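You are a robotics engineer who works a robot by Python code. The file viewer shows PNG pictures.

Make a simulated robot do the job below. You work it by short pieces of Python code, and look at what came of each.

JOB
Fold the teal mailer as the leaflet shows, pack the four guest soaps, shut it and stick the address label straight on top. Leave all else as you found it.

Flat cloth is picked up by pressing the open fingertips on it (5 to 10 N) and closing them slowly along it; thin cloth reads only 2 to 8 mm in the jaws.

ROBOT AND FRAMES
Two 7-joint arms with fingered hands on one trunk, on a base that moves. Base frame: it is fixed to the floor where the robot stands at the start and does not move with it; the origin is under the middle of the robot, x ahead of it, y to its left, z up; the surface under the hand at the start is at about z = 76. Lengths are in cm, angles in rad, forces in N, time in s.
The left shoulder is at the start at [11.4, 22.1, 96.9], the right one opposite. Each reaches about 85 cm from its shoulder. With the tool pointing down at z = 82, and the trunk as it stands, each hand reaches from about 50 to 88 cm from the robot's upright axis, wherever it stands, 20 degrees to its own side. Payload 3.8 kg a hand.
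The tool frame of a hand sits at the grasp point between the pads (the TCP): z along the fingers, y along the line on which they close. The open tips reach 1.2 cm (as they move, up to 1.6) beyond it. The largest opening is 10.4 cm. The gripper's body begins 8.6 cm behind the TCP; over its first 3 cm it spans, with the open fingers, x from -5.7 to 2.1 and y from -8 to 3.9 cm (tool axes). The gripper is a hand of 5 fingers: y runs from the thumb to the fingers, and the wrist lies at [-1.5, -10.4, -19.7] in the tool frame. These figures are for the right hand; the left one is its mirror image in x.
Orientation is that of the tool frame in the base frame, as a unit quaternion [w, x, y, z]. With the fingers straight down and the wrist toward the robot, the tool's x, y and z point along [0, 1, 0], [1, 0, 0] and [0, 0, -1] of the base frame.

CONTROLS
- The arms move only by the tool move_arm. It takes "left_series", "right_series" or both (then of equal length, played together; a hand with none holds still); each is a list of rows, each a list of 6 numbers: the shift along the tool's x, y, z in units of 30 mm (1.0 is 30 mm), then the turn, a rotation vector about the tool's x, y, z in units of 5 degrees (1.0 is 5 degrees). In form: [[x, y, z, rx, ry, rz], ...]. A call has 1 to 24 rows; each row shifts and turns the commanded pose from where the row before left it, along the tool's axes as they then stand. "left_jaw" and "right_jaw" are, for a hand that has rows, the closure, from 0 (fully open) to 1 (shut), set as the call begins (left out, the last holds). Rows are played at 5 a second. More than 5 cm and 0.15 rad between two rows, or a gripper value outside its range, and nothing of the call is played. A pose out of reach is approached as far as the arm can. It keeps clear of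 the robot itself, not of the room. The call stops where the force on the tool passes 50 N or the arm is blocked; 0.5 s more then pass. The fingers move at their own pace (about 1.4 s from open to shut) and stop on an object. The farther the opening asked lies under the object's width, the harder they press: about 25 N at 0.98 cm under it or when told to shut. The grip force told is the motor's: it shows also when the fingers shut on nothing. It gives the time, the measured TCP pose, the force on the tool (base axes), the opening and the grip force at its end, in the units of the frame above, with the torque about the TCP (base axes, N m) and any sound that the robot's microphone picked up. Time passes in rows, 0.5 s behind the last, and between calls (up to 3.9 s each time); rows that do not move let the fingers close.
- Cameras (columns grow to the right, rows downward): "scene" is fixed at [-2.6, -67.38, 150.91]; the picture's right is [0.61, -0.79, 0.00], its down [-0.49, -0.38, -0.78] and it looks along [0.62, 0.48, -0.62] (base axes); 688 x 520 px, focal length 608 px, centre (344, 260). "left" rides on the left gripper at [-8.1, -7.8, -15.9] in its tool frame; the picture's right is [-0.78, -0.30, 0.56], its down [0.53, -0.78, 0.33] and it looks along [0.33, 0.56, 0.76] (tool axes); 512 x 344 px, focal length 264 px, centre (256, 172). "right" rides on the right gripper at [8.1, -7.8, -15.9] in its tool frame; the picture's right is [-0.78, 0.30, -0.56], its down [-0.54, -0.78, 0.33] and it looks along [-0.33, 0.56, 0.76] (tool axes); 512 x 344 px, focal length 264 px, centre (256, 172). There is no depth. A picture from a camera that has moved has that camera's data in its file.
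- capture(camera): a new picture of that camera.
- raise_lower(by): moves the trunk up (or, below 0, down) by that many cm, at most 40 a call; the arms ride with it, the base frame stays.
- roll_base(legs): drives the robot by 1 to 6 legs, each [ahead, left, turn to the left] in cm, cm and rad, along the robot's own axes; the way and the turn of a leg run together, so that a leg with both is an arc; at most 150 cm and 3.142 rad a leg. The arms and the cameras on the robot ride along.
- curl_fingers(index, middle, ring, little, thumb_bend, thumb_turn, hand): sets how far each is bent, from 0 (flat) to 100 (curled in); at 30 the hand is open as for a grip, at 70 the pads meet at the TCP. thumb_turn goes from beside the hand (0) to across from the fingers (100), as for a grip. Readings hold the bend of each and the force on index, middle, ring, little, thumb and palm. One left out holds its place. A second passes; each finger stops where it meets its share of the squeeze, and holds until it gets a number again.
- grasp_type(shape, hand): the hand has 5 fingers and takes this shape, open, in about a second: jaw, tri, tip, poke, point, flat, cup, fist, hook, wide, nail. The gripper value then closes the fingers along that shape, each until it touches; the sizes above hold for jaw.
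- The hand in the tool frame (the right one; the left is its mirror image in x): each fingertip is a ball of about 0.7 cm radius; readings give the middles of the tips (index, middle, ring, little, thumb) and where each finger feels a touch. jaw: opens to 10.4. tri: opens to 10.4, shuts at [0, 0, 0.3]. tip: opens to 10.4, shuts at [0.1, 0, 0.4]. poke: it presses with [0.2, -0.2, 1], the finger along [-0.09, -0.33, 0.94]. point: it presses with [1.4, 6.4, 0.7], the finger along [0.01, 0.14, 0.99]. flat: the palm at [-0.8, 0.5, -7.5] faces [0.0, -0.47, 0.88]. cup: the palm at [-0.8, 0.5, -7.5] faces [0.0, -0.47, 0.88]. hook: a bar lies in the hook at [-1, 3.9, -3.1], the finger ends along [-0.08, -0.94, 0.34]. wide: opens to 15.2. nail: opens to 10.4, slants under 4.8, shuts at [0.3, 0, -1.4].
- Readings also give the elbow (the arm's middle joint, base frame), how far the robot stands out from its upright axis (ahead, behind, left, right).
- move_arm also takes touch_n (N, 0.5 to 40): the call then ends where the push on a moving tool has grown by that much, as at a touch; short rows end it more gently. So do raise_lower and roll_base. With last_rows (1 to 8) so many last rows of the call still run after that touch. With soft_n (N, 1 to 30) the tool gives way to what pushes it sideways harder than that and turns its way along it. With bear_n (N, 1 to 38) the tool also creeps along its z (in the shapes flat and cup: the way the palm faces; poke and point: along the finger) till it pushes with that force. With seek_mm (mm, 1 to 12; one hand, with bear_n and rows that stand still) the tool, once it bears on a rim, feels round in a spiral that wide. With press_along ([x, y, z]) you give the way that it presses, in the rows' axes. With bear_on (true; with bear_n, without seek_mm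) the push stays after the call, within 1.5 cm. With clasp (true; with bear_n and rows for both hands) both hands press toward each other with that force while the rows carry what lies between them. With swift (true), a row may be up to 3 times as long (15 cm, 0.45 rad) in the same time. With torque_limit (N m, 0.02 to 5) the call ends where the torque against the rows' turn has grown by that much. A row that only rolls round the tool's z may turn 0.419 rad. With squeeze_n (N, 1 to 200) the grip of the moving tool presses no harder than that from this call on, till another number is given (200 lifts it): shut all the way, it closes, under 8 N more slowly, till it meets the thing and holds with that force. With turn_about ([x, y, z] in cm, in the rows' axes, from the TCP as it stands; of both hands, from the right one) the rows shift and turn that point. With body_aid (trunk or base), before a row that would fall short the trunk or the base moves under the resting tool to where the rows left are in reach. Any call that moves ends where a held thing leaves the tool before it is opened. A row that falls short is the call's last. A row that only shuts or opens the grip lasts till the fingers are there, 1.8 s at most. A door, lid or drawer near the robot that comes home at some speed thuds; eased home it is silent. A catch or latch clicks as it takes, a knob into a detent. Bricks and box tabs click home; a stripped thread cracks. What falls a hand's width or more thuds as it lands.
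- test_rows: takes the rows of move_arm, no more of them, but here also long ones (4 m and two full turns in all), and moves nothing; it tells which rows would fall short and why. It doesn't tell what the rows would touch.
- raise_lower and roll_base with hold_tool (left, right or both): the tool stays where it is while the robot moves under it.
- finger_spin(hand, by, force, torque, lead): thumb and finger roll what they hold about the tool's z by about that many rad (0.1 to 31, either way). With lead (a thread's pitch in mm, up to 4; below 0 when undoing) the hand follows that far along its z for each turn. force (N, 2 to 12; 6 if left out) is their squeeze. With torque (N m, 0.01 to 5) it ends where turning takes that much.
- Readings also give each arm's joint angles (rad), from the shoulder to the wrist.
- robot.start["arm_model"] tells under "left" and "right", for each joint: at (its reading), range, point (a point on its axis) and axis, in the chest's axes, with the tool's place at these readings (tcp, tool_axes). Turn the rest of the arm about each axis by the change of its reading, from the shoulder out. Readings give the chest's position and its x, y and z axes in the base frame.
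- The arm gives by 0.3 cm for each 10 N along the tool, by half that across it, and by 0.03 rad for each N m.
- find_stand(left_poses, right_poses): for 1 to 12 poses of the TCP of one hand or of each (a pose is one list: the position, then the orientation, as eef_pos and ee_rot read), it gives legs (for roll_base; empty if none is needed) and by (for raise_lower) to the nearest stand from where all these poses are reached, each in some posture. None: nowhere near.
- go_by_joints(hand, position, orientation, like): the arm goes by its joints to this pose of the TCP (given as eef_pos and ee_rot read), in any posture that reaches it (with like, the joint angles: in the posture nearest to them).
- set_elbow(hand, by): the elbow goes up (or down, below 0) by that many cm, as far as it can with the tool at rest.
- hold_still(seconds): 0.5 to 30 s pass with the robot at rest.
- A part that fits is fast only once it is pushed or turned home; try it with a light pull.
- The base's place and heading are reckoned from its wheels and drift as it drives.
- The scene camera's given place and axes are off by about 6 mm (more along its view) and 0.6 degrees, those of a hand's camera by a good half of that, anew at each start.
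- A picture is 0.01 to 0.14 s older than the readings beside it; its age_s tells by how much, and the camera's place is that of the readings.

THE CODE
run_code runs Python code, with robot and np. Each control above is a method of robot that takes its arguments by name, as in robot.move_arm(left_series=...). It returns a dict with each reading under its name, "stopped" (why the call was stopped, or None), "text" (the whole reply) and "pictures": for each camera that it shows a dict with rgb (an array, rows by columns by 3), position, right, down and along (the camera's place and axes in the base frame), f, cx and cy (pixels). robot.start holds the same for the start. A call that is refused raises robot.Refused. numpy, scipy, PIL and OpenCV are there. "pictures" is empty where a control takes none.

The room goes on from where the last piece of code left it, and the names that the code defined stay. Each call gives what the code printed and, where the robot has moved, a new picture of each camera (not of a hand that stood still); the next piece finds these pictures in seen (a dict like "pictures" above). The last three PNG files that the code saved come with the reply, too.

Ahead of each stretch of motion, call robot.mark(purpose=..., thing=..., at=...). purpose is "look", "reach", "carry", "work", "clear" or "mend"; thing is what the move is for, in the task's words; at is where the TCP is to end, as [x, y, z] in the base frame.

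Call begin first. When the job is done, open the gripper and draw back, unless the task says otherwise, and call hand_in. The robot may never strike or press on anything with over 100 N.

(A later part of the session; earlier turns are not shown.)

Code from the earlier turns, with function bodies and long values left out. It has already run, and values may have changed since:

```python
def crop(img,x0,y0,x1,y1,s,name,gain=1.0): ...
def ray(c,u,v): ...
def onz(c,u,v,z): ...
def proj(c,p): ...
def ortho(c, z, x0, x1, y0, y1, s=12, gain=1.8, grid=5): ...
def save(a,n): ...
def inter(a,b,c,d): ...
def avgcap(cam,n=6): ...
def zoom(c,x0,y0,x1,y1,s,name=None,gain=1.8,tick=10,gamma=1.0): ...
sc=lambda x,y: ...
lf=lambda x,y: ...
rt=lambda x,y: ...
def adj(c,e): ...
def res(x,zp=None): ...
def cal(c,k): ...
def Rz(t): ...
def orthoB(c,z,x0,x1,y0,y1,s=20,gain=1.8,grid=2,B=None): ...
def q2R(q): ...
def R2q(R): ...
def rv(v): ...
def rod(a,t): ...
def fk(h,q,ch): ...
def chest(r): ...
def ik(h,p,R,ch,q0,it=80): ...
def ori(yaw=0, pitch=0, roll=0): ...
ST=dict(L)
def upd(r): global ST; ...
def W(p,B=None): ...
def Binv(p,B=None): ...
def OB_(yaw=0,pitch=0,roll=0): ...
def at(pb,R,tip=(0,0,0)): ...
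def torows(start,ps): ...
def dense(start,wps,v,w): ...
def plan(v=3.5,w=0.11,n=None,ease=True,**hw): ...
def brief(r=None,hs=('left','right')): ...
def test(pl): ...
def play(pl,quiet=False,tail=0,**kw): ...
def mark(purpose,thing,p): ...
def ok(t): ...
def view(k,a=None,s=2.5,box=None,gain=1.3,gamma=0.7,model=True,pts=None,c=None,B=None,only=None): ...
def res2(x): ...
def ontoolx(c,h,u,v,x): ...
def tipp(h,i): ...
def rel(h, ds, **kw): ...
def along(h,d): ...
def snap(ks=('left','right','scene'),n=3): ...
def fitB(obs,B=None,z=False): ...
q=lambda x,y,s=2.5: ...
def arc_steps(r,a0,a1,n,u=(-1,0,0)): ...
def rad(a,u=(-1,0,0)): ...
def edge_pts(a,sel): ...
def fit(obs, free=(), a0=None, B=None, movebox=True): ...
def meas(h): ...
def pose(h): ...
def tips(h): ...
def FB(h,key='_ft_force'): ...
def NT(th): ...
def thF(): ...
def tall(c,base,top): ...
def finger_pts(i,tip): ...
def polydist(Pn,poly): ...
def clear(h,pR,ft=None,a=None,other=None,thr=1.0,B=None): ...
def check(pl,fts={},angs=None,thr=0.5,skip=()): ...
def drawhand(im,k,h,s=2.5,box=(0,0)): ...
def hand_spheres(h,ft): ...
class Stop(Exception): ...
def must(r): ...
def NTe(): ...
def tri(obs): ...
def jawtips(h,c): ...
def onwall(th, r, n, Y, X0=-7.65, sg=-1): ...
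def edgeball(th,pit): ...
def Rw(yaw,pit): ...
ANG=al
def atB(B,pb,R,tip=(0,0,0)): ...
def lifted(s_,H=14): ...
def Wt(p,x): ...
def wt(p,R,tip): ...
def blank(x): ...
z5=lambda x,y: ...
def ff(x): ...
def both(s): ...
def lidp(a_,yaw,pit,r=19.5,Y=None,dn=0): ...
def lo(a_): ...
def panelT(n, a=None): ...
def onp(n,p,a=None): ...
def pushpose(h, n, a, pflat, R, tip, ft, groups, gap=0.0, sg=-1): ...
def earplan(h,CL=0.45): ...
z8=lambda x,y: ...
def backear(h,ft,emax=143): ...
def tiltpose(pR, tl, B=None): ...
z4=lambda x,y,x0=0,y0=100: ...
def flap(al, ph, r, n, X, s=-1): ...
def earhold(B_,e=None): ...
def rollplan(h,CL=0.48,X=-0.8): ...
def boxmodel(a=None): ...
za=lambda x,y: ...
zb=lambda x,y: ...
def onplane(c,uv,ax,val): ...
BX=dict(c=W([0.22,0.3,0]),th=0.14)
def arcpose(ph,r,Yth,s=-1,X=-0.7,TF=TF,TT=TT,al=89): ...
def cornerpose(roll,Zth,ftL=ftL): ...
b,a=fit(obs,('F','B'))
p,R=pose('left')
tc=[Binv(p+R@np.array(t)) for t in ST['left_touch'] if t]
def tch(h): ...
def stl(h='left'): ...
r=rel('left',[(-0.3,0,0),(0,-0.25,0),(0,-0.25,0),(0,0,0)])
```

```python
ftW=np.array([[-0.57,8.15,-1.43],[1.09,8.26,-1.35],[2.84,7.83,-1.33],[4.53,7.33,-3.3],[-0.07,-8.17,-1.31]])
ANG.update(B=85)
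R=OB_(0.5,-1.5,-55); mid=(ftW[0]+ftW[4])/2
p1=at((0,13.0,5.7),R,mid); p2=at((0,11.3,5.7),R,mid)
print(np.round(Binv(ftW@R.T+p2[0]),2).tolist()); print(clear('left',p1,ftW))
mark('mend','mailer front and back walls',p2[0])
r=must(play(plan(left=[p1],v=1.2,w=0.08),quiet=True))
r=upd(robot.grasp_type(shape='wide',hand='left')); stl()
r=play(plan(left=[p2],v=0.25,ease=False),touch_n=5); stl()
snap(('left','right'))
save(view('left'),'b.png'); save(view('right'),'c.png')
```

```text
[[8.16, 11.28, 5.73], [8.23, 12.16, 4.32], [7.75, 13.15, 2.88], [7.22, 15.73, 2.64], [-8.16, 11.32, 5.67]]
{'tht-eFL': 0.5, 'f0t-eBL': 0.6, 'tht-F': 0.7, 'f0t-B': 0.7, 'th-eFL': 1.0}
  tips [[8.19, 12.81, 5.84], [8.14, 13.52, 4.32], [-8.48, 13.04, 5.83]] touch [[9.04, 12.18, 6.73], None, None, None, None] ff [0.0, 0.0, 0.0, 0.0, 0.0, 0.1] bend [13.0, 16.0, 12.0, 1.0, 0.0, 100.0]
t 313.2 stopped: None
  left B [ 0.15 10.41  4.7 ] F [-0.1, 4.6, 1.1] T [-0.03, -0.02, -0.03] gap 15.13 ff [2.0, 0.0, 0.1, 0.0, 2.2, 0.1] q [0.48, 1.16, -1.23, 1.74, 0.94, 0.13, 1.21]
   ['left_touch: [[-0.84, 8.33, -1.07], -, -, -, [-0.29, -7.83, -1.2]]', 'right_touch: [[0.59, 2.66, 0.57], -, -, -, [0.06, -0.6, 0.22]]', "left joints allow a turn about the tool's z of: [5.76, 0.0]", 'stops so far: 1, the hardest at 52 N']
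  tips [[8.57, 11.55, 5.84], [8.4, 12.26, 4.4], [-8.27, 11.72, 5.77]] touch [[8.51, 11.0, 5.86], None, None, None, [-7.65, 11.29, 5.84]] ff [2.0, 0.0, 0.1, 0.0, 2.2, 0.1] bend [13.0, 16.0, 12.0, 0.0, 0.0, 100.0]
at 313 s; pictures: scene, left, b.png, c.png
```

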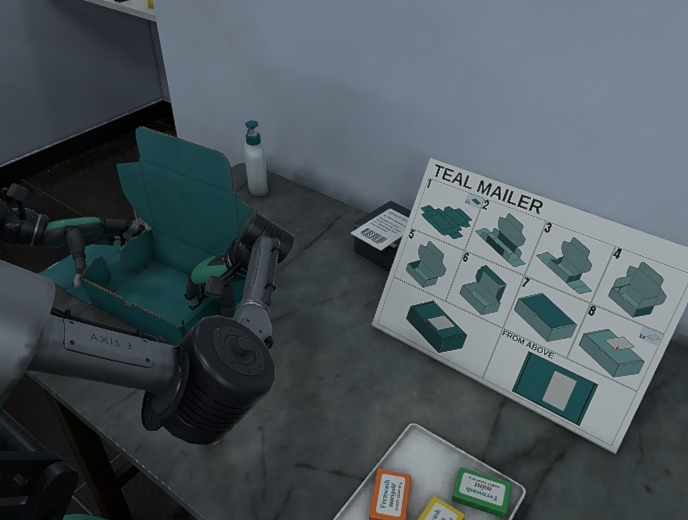

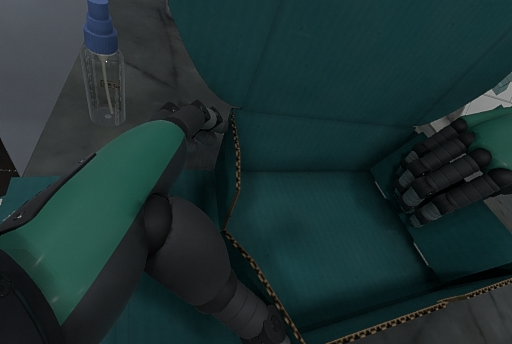

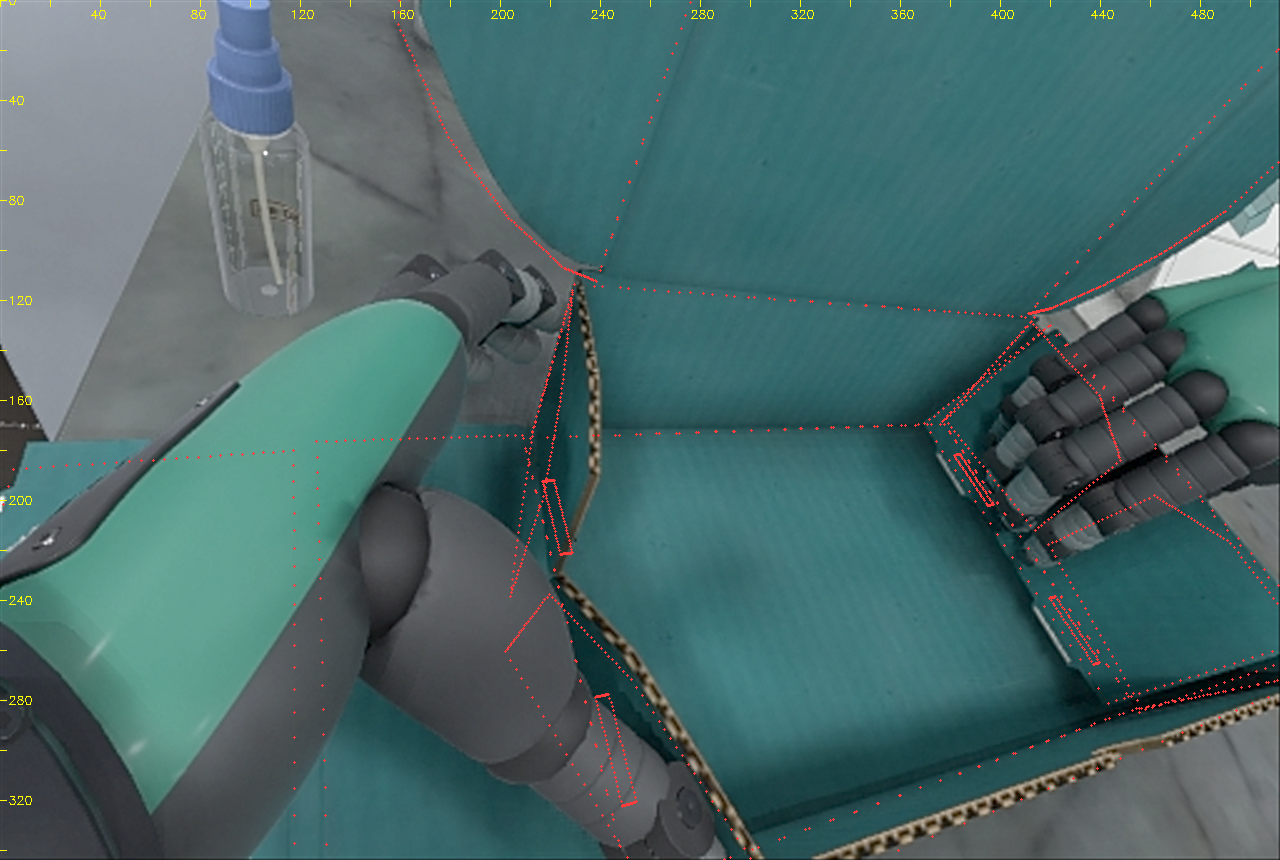

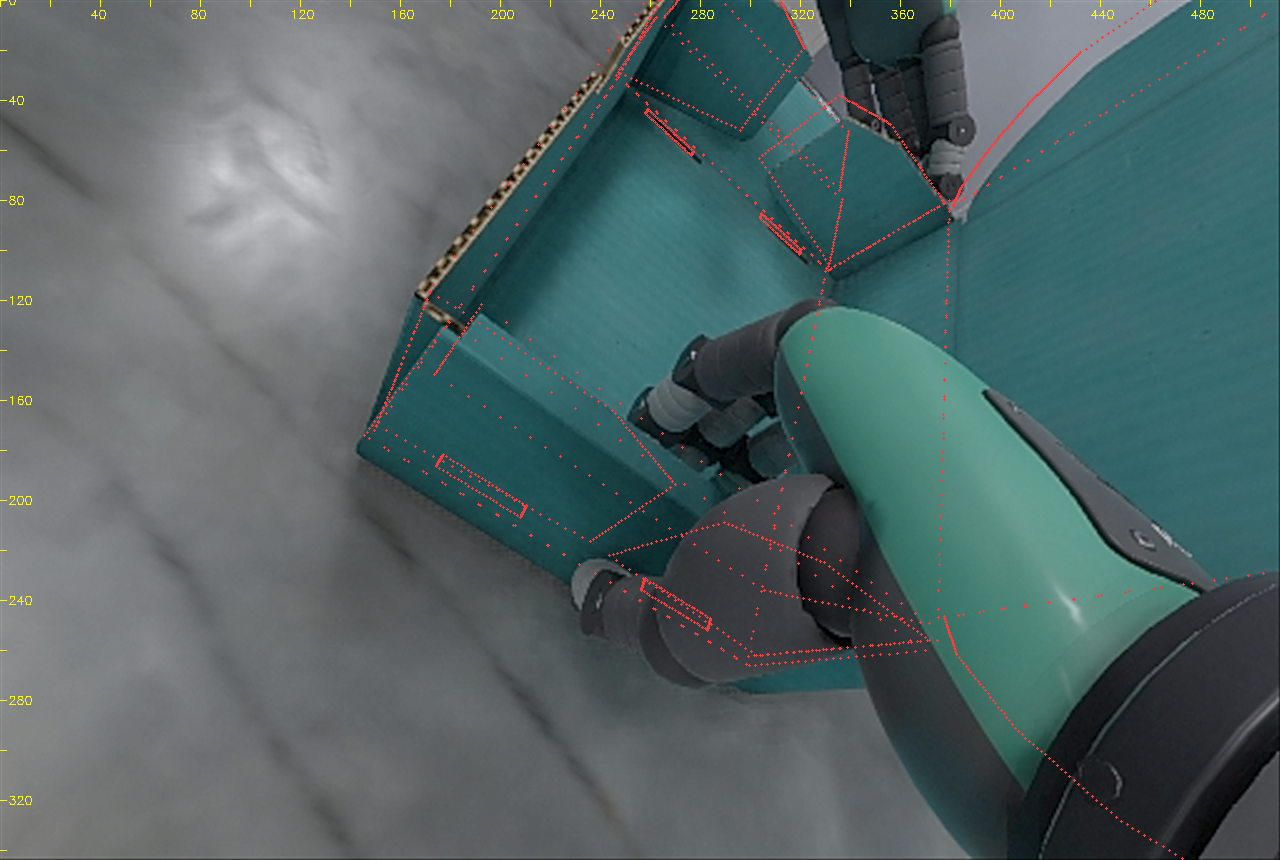

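```python
mark('work','mailer front and back walls',pose('left')[0])
r=upd(robot.move_arm(left_series=[[0.]*6]*4,left_jaw=0.11,bear_n=7,press_along=along('left',(0,-1,0)))); brief(r); stl()
snap(('left','right'))
save(view('left'),'b.png'); save(view('right'),'c.png')
```

```text
t 315.1 stopped: None
  left B [ 0.08 10.21  4.6 ] F [-0.7, 5.7, 1.8] T [-0.05, -0.02, 0.06] gap 14.35 ff [3.5, 0.0, 0.0, 0.1, 3.1, 0.0] q [0.44, 1.15, -1.19, 1.75, 0.96, 0.12, 1.18]
  right B [ -0.45 -12.08   2.81] F [0.1, -5.0, 1.3] T [-0.01, 0.01, -0.01] gap 3.2 ff [0.3, 0.6, 0.0, 0.1, 4.9, 0.0] q [0.79, 0.5, -1.06, 1.31, 1.52, -1.13, -1.24]
   ['left_mean force: [-0.57, 6.01, 1.69]', 'left_touch: [[-0.84, 8.02, -0.56], -, -, -, [-0.16, -7.0, -0.94]]', 'right_mean force: [0.44, -4.18, 1.68]', 'right_touch: [-, [-1.12, 2.69, 0.48], -, -, [0.01, -0.76, 0.4]]', "left joints allow a turn about the tool's z of: [5.76, -2.967]", 'stops so far: 1, the hardest at 52 N']
  tips [[7.88, 11.08, 5.59], [7.46, 11.65, 4.03], [-7.61, 11.23, 5.25]] touch [[8.12, 10.43, 5.53], None, None, None, [-6.91, 10.97, 5.49]] ff [3.5, 0.0, 0.0, 0.1, 3.1, 0.0] bend [19.0, 22.0, 22.0, 14.0, 0.0, 100.0]
at 315 s; pictures: scene, right, left, b.png, c.png
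```

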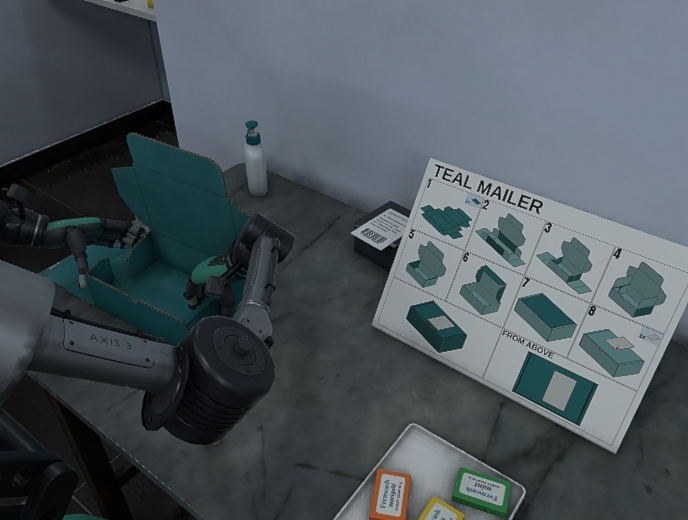

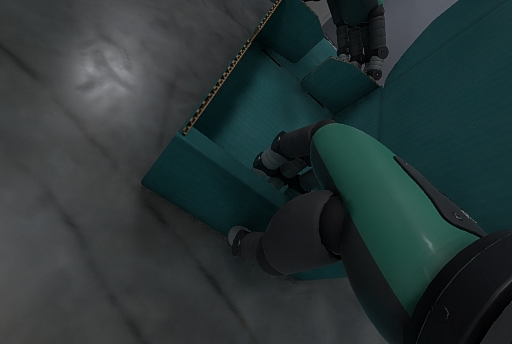

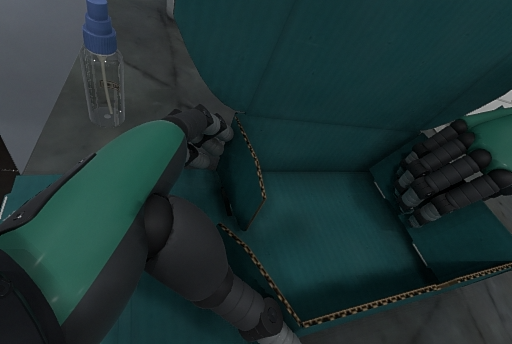

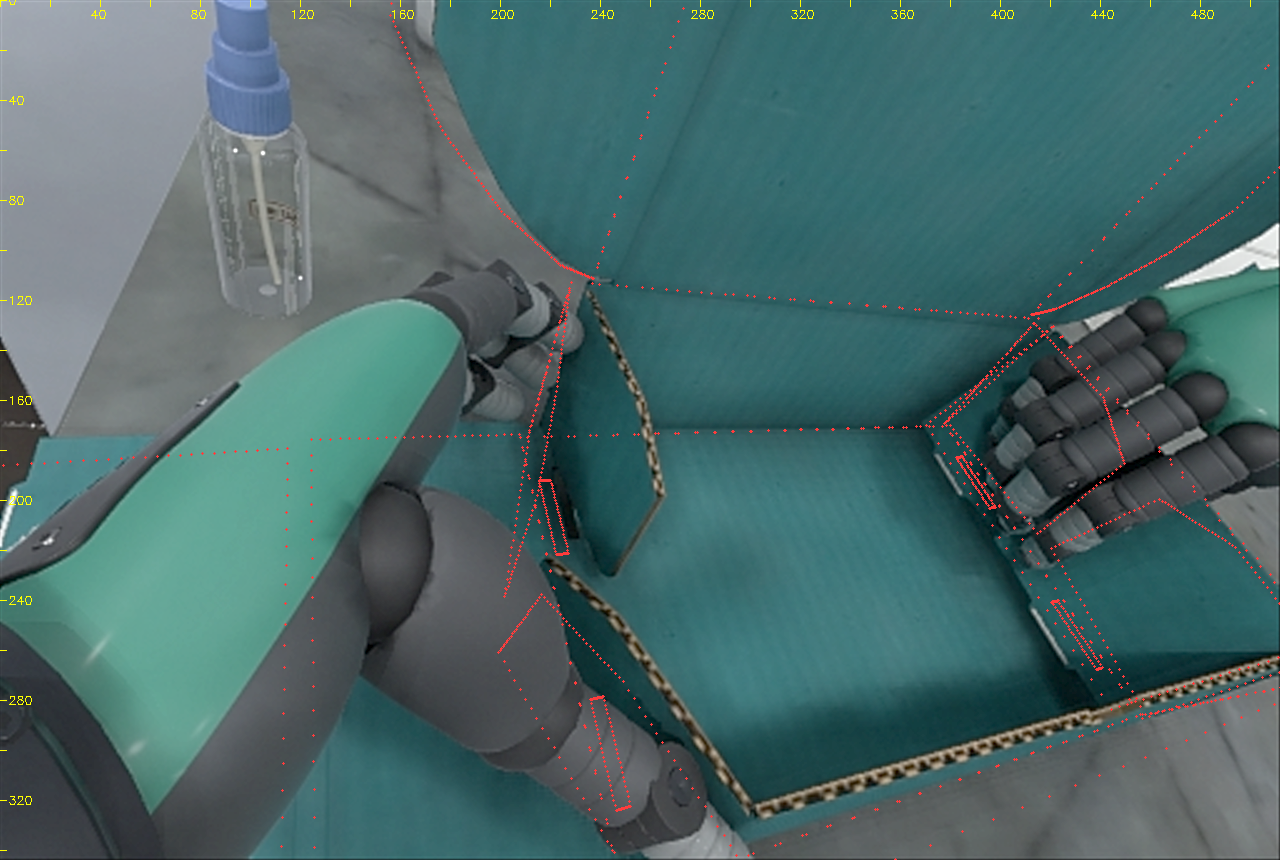

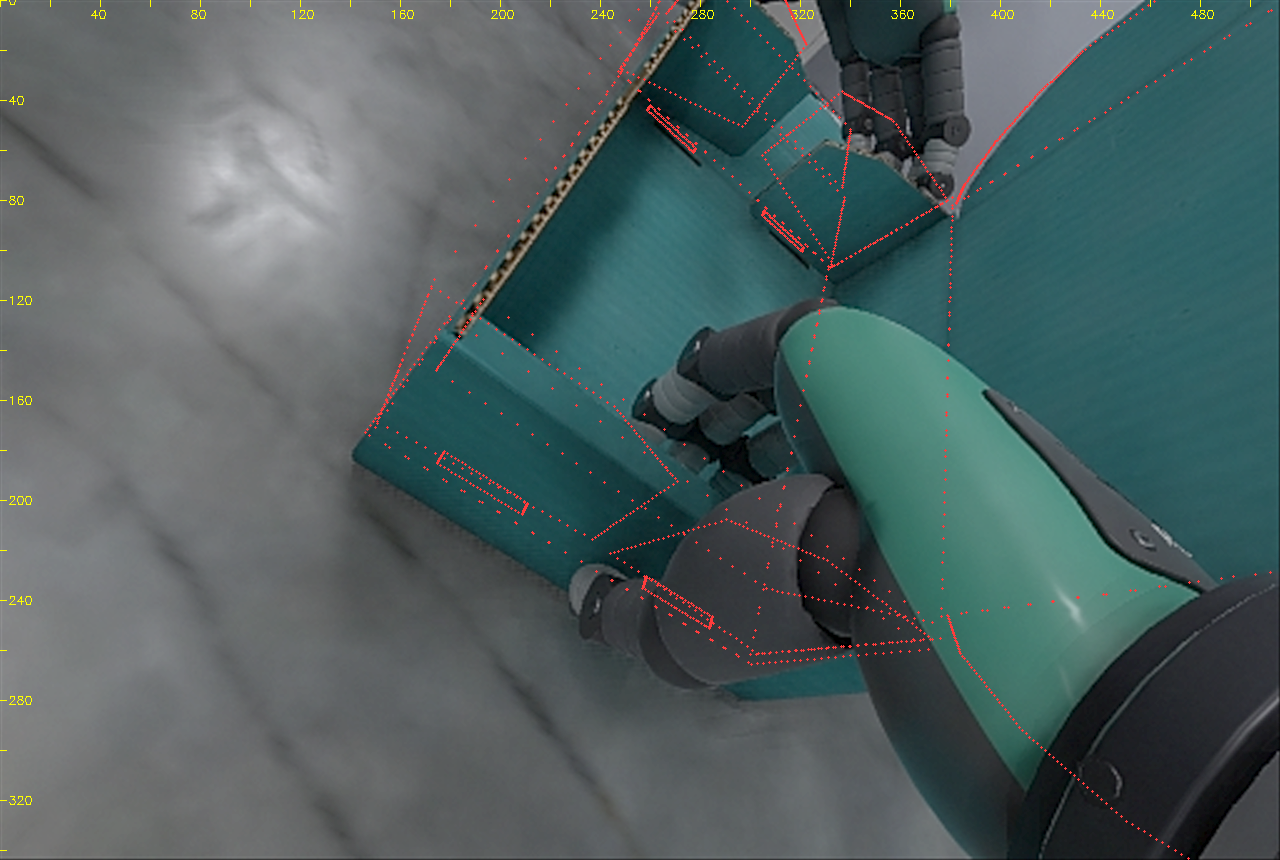

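```python
save(view('left',s=5,box=(200,80,512,344),model=False,gain=1.5),'a.png')
save(view('right',s=5,box=(130,0,400,200),model=False,gain=1.5),'b.png')
```

```text
at 315 s; pictures: a.png, b.png
```

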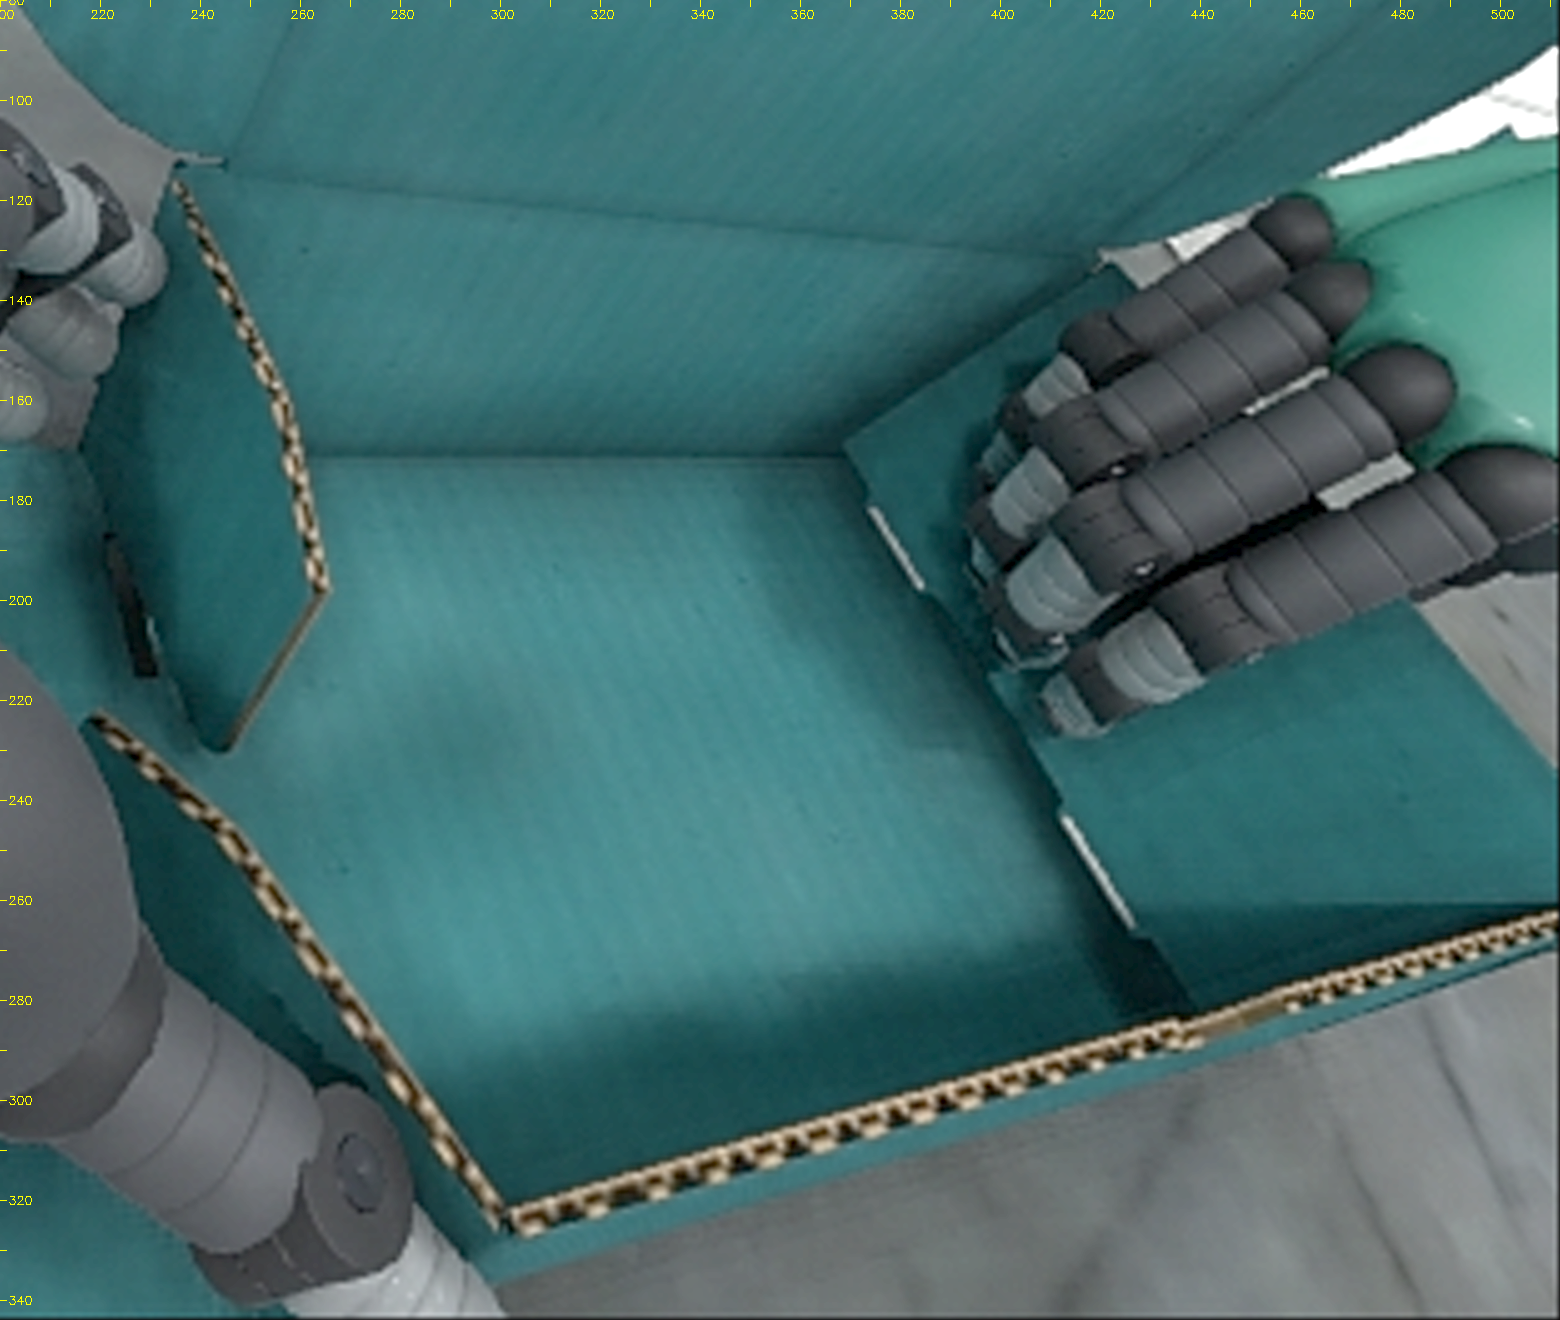

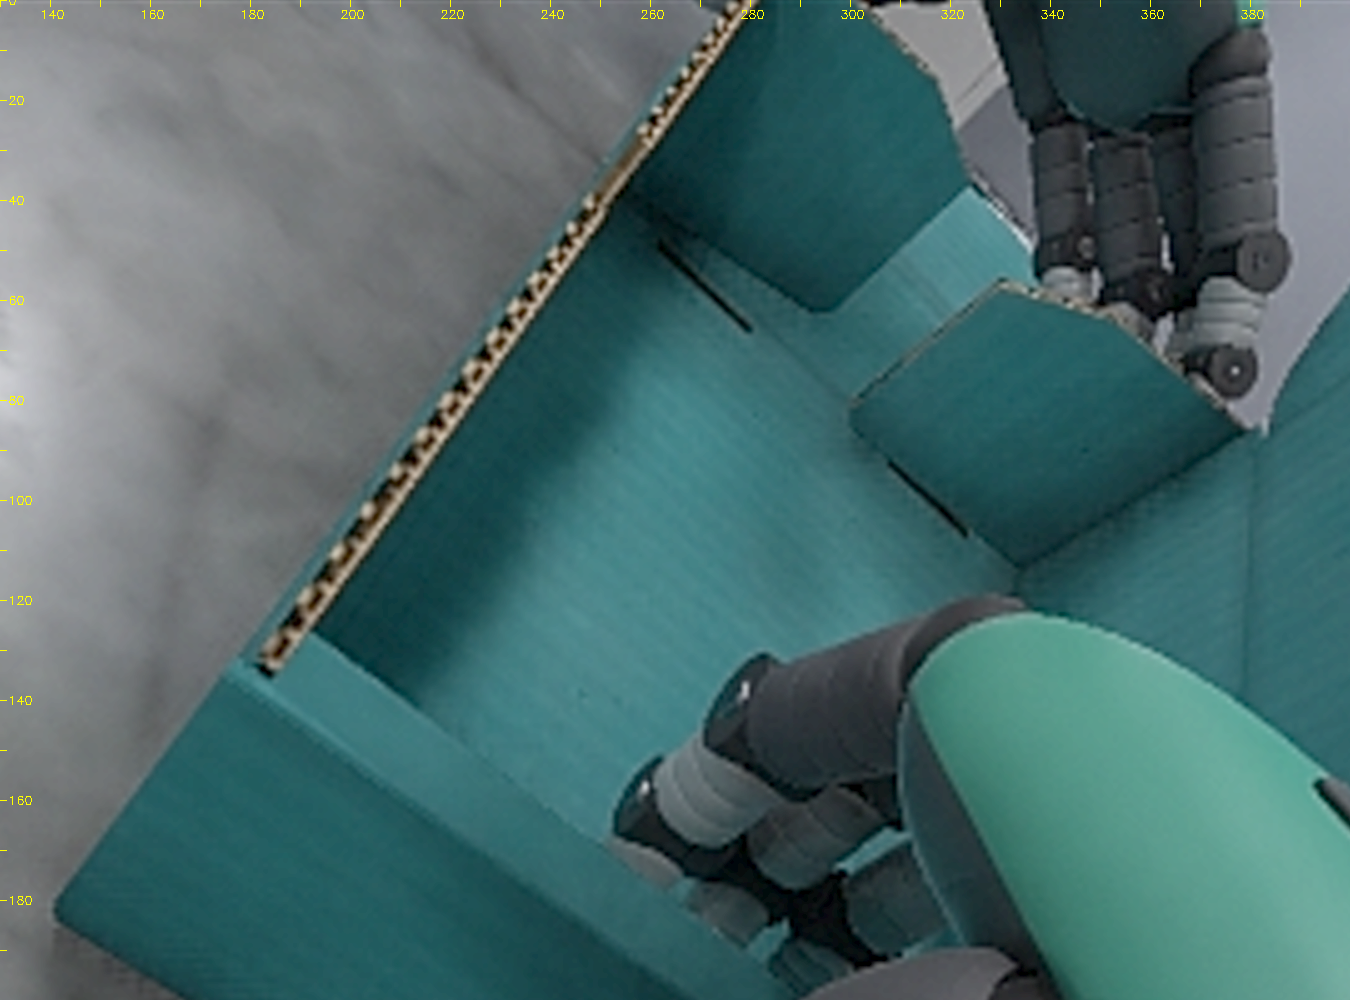

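```python
L5=lambda x,y:(200+x/5,80+y/5); R5=lambda x,y:(130+x/5,y/5)
obs=[('left','slotL1',0,L5(158,675)),('left','slotL1',3,L5(136,678)),('left','B',(0,3),L5(320,458)),('left','B',(0,3),L5(830,459)),
('left','B',(1,2),L5(240,174)),('left','B',(1,2),L5(1070,258)),('left','F',(1,2),L5(520,1209)),('left','F',(1,2),L5(1170,1019)),
('right','slotL-1','c',R5(704,287)),('right','slotL1','c',R5(928,498)),('right','F',(1,2),R5(282,668)),('right','F',(1,2),R5(610,205)),('right','B',2,R5(1245,428))]
b,a=fit(obs,('F','B'))
b2,a2=fit([o for o in obs if o[0]=='left'],('F','B'))
b3,a3=fit([o for o in obs if o[0]=='right'],('F','B'))
```

```text
box [44.35  6.51 76.28] 0.103 {'F': np.float64(92.0), 'B': np.float64(90.3)} res [ 0.8  0.1  0.4 -0.2 -1.5 -1.8  0.3 -0.9 -0.7 -0.3  0.2 -1.  -0.5 -1.8  0.3  0.8  1.4 -4.2]
box [44.2   6.58 76.28] 0.094 {'F': np.float64(92.2), 'B': np.float64(89.7)} res [ 0.2  0.5 -0.2  0.3 -0.9 -0.5  0.1 -0.1 -0.5  1. ]
box [44.36  6.14 76.28] 0.096 {'F': np.float64(93.0), 'B': np.float64(89.5)} res [-0.2  0.6 -0.7  0.2  0.2 -0.3  2.1 -1.4]
at 315 s; pictures: none, as the robot has not moved
```

```python
BX.update(b); ANG.update(F=91,B=90,eBL=100,eFL=78)
print(Binv(pose('right')[0]))
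mark('work','mailer right side wall',W([-0.4,-11.5,2.45]))
r=rel('right',[(0,0,-0.08)]*5+[(0,0,0)]*4,right_jaw=1.0,squeeze_n=22); stl('right')
snap(('left','right'))
save(view('left',s=5,box=(200,80,512,344),model=False,gain=1.5),'a.png')
save(view('right',s=5,box=(130,0,400,260),model=False,gain=1.5),'b.png')
```

```text
[ -0.5  -11.54   2.81]
t 317.1 stopped: None
  right B [ -0.44 -11.75   2.24] F [0.0, -11.7, 3.0] T [0.0, -0.02, -0.04] gap 1.8 ff [4.9, 0.2, 0.1, 0.1, 17.5, 0.0] q [0.79, 0.5, -1.06, 1.3, 1.51, -1.13, -1.24]
   ['left_mean force: [-0.43, 10.7, 1.28]', 'left_touch: [[-0.7, 8.39, -0.72], -, -, -, [0.08, -6.44, -1.72]]', 'right_mean force: [-0.01, -12.56, 2.52]', 'right_touch: [[0.54, 1.29, 0.27], -, -, -, [0.12, 0.38, -0.01]]', "right joints allow a turn about the tool's z of: [3.316, -1.92]", 'stops so far: 1, the hardest at 52 N']
  tips [[-1.11, -10.2, 2.09], [0.63, -9.96, 2.13], [-0.58, -12.04, 2.38]] touch [[-1.04, -10.65, 2.09], None, None, None, [-0.59, -11.55, 2.35]] ff [4.9, 0.2, 0.1, 0.1, 17.5, 0.0] bend [63.0, 62.0, 59.0, 59.0, 73.0, 100.0]
at 317 s; pictures: scene, right, a.png, b.png
```

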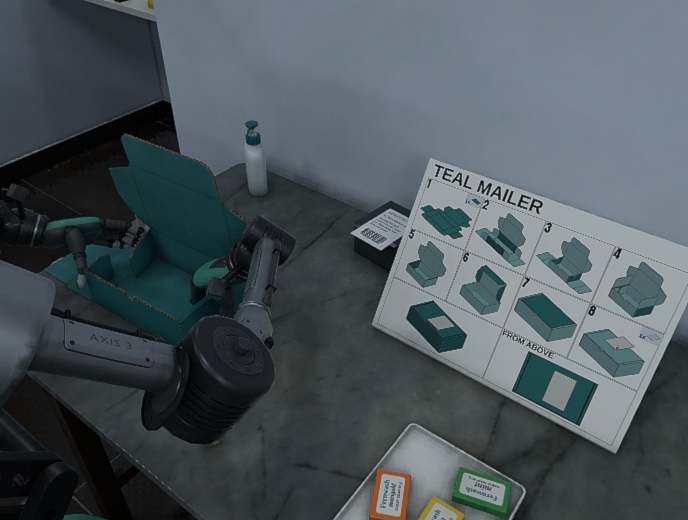

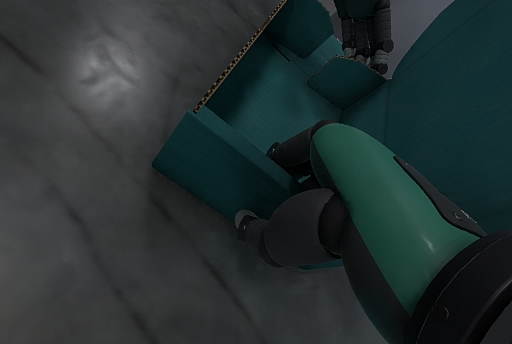

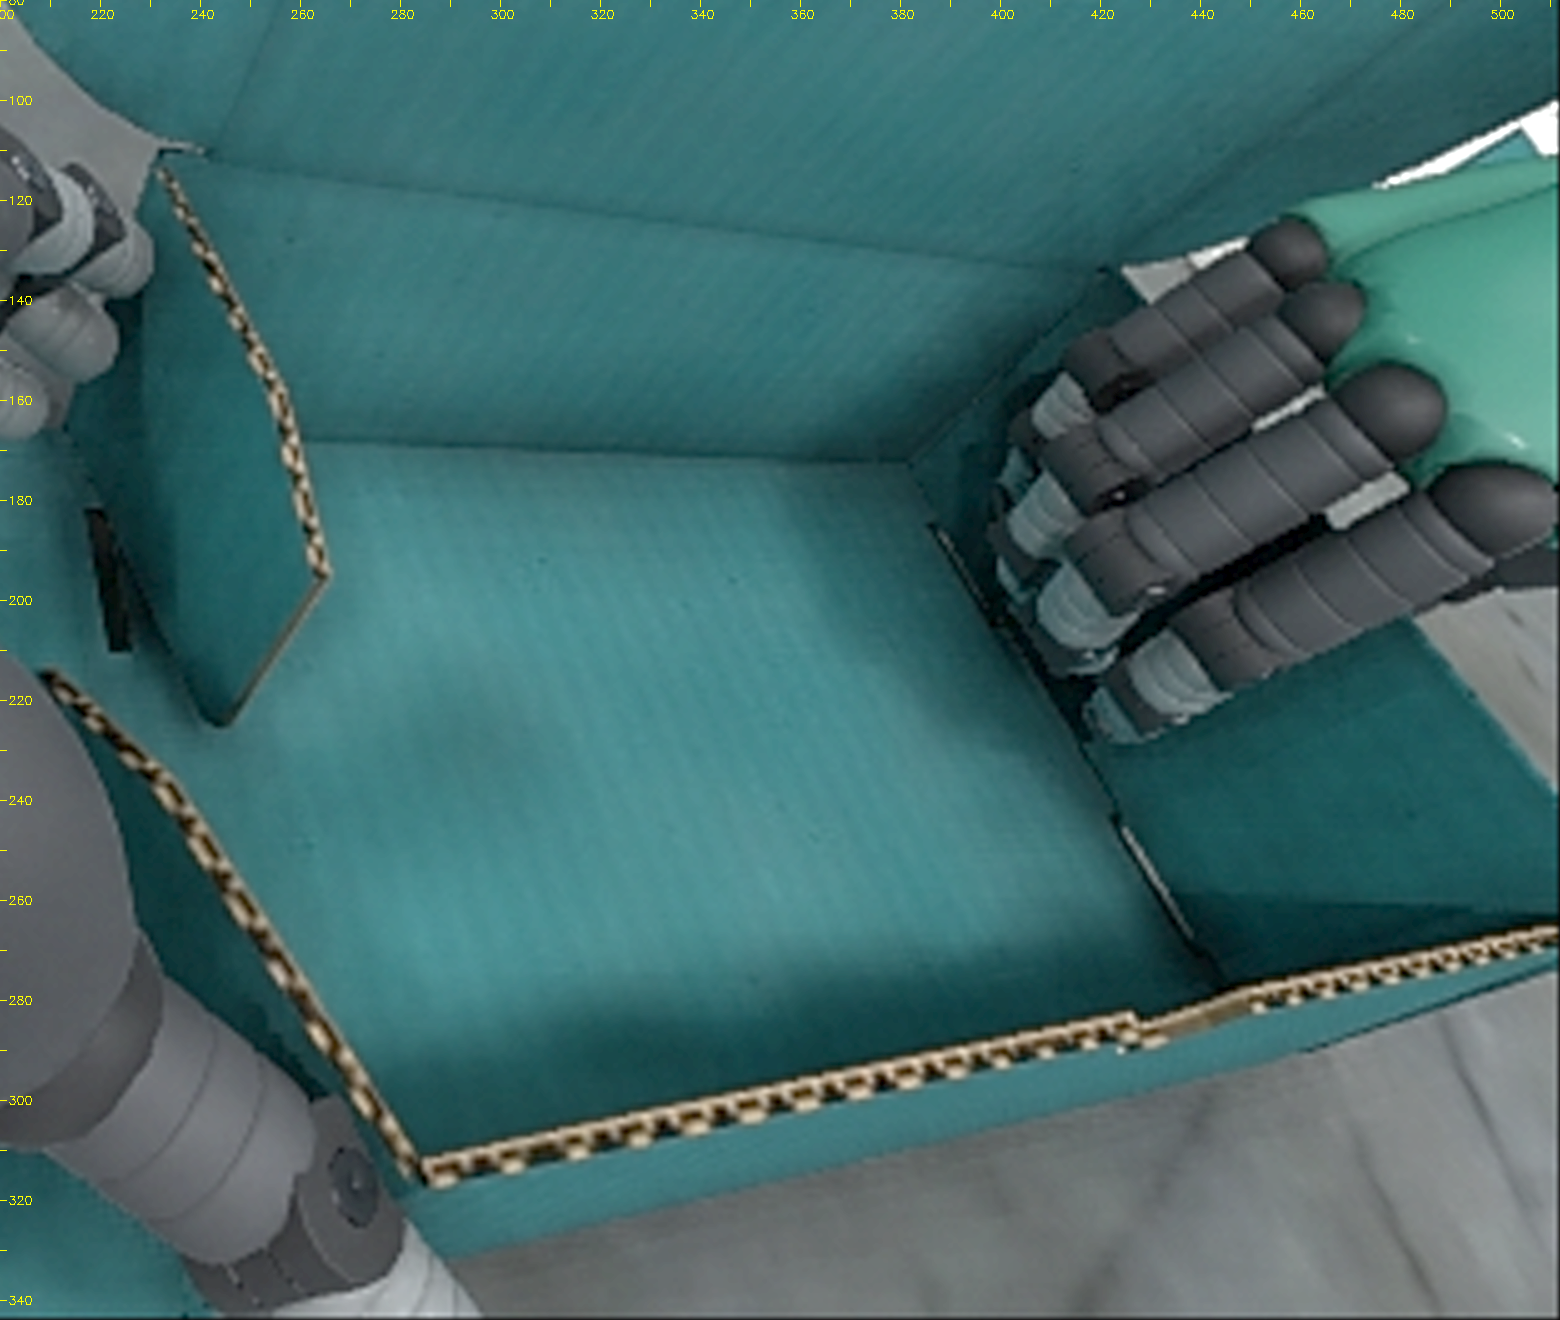

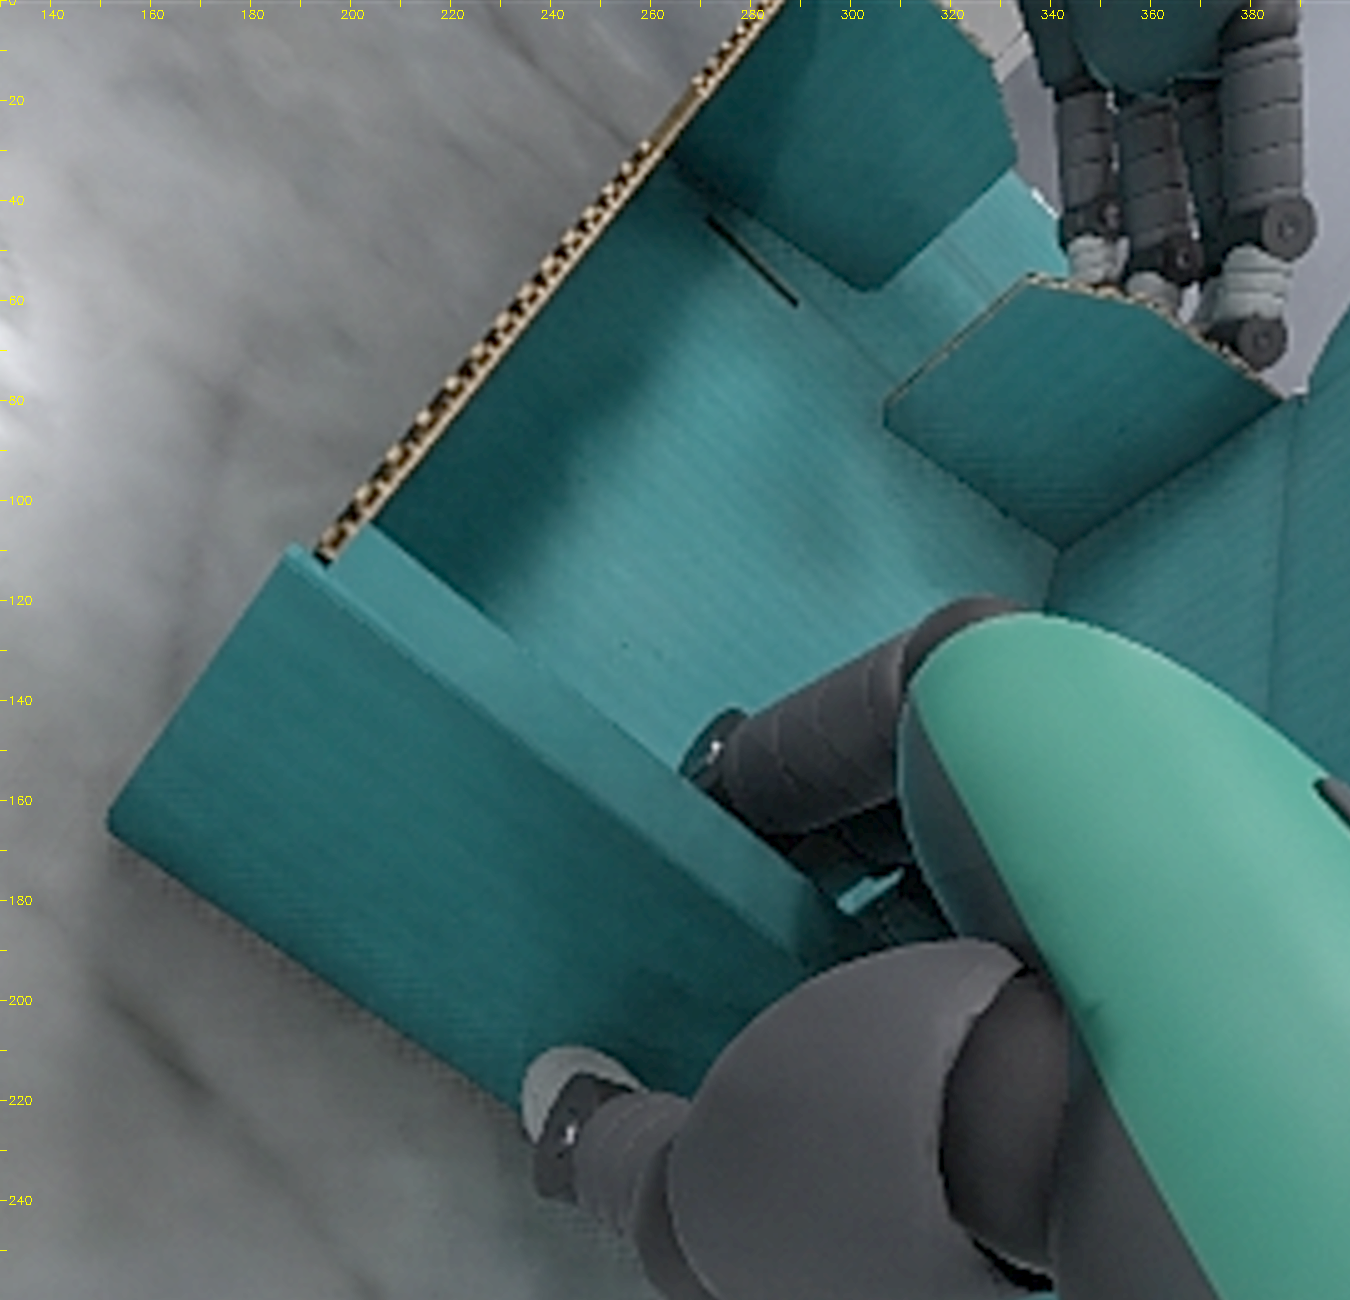

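```python
print(r['text'])
mark('work','mailer right side wall',W([-0.4,-12.0,1.6]))
r=rel('right',[(0,-0.15,0)]*3+[(0,0,0)]*2+[(0,0,-0.15)]*5+[(0,0,0)]*2,right_jaw=1.0,squeeze_n=30); stl('right'); print([l for l in r['text'].split('\n') if 'oun' in l or 'lick' in l])
snap(('left','right'))
save(view('left',s=8,box=(350,110,512,310),model=False,gain=1.6),'a.png')
save(view('right',s=5,box=(130,0,400,260),model=False,gain=1.5),'b.png')
```

```text
t: 317.1
left_eef_pos: [42.92, 17.5, 80.91]
left_ee_rot: [0.343, 0.578, 0.672, -0.31]
left_ft_force: [0.1, 9.8, 0.9]
left_mean force: [-0.43, 10.7, 1.28]
left_torque: [-0.08, -0.09, 0.05]
left_finger_gap: 14.24
left_gripper_force: 5.2
left_shape: wide
left_bend: [16.0, 22.0, 22.0, 14.0, 0.0, 100.0]
left_finger forces: [6.6, 0.1, 0.1, 0.0, 5.1, 0.1]
left_fingertips: [[-0.38, 8.01, -1.1], [1.1, 7.41, -0.7], [2.77, 7.21, -0.67], [4.39, 6.92, -2.81], [0.27, -7.78, -1.14]]
left_touch: [[-0.7, 8.39, -0.72], -, -, -, [0.08, -6.44, -1.72]]
left_joint angles: [0.438, 1.157, -1.189, 1.745, 0.958, 0.122, 1.18]
left_elbow: [8.65, 47.61, 111.48]
right_eef_pos: [45.13, -5.4, 78.61]
right_ee_rot: [-0.006, -0.068, 0.998, 0.008]
right_ft_force: [0.0, -11.7, 3.0]
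right_mean force: [-0.01, -12.56, 2.52]
right_torque: [0.0, -0.02, -0.04]
right_finger_gap: 1.8
right_gripper_force: 21.9
right_shape: jaw
right_bend: [63.0, 62.0, 59.0, 59.0, 73.0, 100.0]
right_finger forces: [4.9, 0.2, 0.1, 0.1, 17.5, 0.0]
right_fingertips: [[0.6, 1.74, 0.28], [-1.15, 1.92, 0.22], [-2.63, 2.21, 0.03], [-4.34, 2.42, -1.22], [0.13, -0.11, -0.05]]
right_touch: [[0.54, 1.29, 0.27], -, -, -, [0.12, 0.38, -0.01]]
right_joint angles: [0.789, 0.499, -1.061, 1.295, 1.513, -1.131, -1.237]
right_elbow: [22.11, -33.65, 105.08]
right joints allow a turn about the tool's z of: [3.316, -1.92]
trunk travel left (down, up): [-31.5, 14.1]
robot x, y, heading: [0.07, 0.06, -0.001]
stands out: [53.5, 31.6, 54.8, 41.8]
chest position: [-1.52, -0.08, 124.36]
chest axes: [[0.9986, 0.0, -0.0537], [0.0, 1.0, 0.0002], [0.0537, -0.0002, 0.9986]]
stops so far: 1, the hardest at 52 N
t 319.7 stopped: None
  right B [ -0.3  -11.99   1.85] F [-2.0, -9.5, 13.3] T [0.15, -0.03, -0.06] gap 1.57 ff [10.5, 2.8, 0.0, 0.1, 22.2, 0.0] q [0.78, 0.5, -1.05, 1.28, 1.52, -1.13, -1.26]
   ['left_mean force: [0.29, 9.17, 0.97]', 'left_touch: [[-0.66, 8.44, -0.71], -, -, -, [-0.13, -6.35, -1.65]]', 'right_mean force: [-1.39, -9.58, 13.57]', 'right_touch: [[0.59, 1.5, 0.21], [-1.12, 1.37, 0.23], -, -, [-0.03, 0.55, 0.21]]', "right joints allow a turn about the tool's z of: [3.316, -1.92]", 'stops so far: 1, the hardest at 52 N']
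  tips [[-0.96, -10.25, 2.07], [0.74, -10.18, 2.08], [-0.42, -12.15, 2.17]] touch [[-0.98, -10.65, 2.09], [0.73, -10.73, 2.05], None, None, [-0.33, -11.58, 2.06]] ff [10.5, 2.8, 0.0, 0.1, 22.2, 0.0] bend [62.0, 62.0, 60.0, 60.0, 75.0, 100.0]
[]
at 320 s; pictures: scene, a.png, b.png
```

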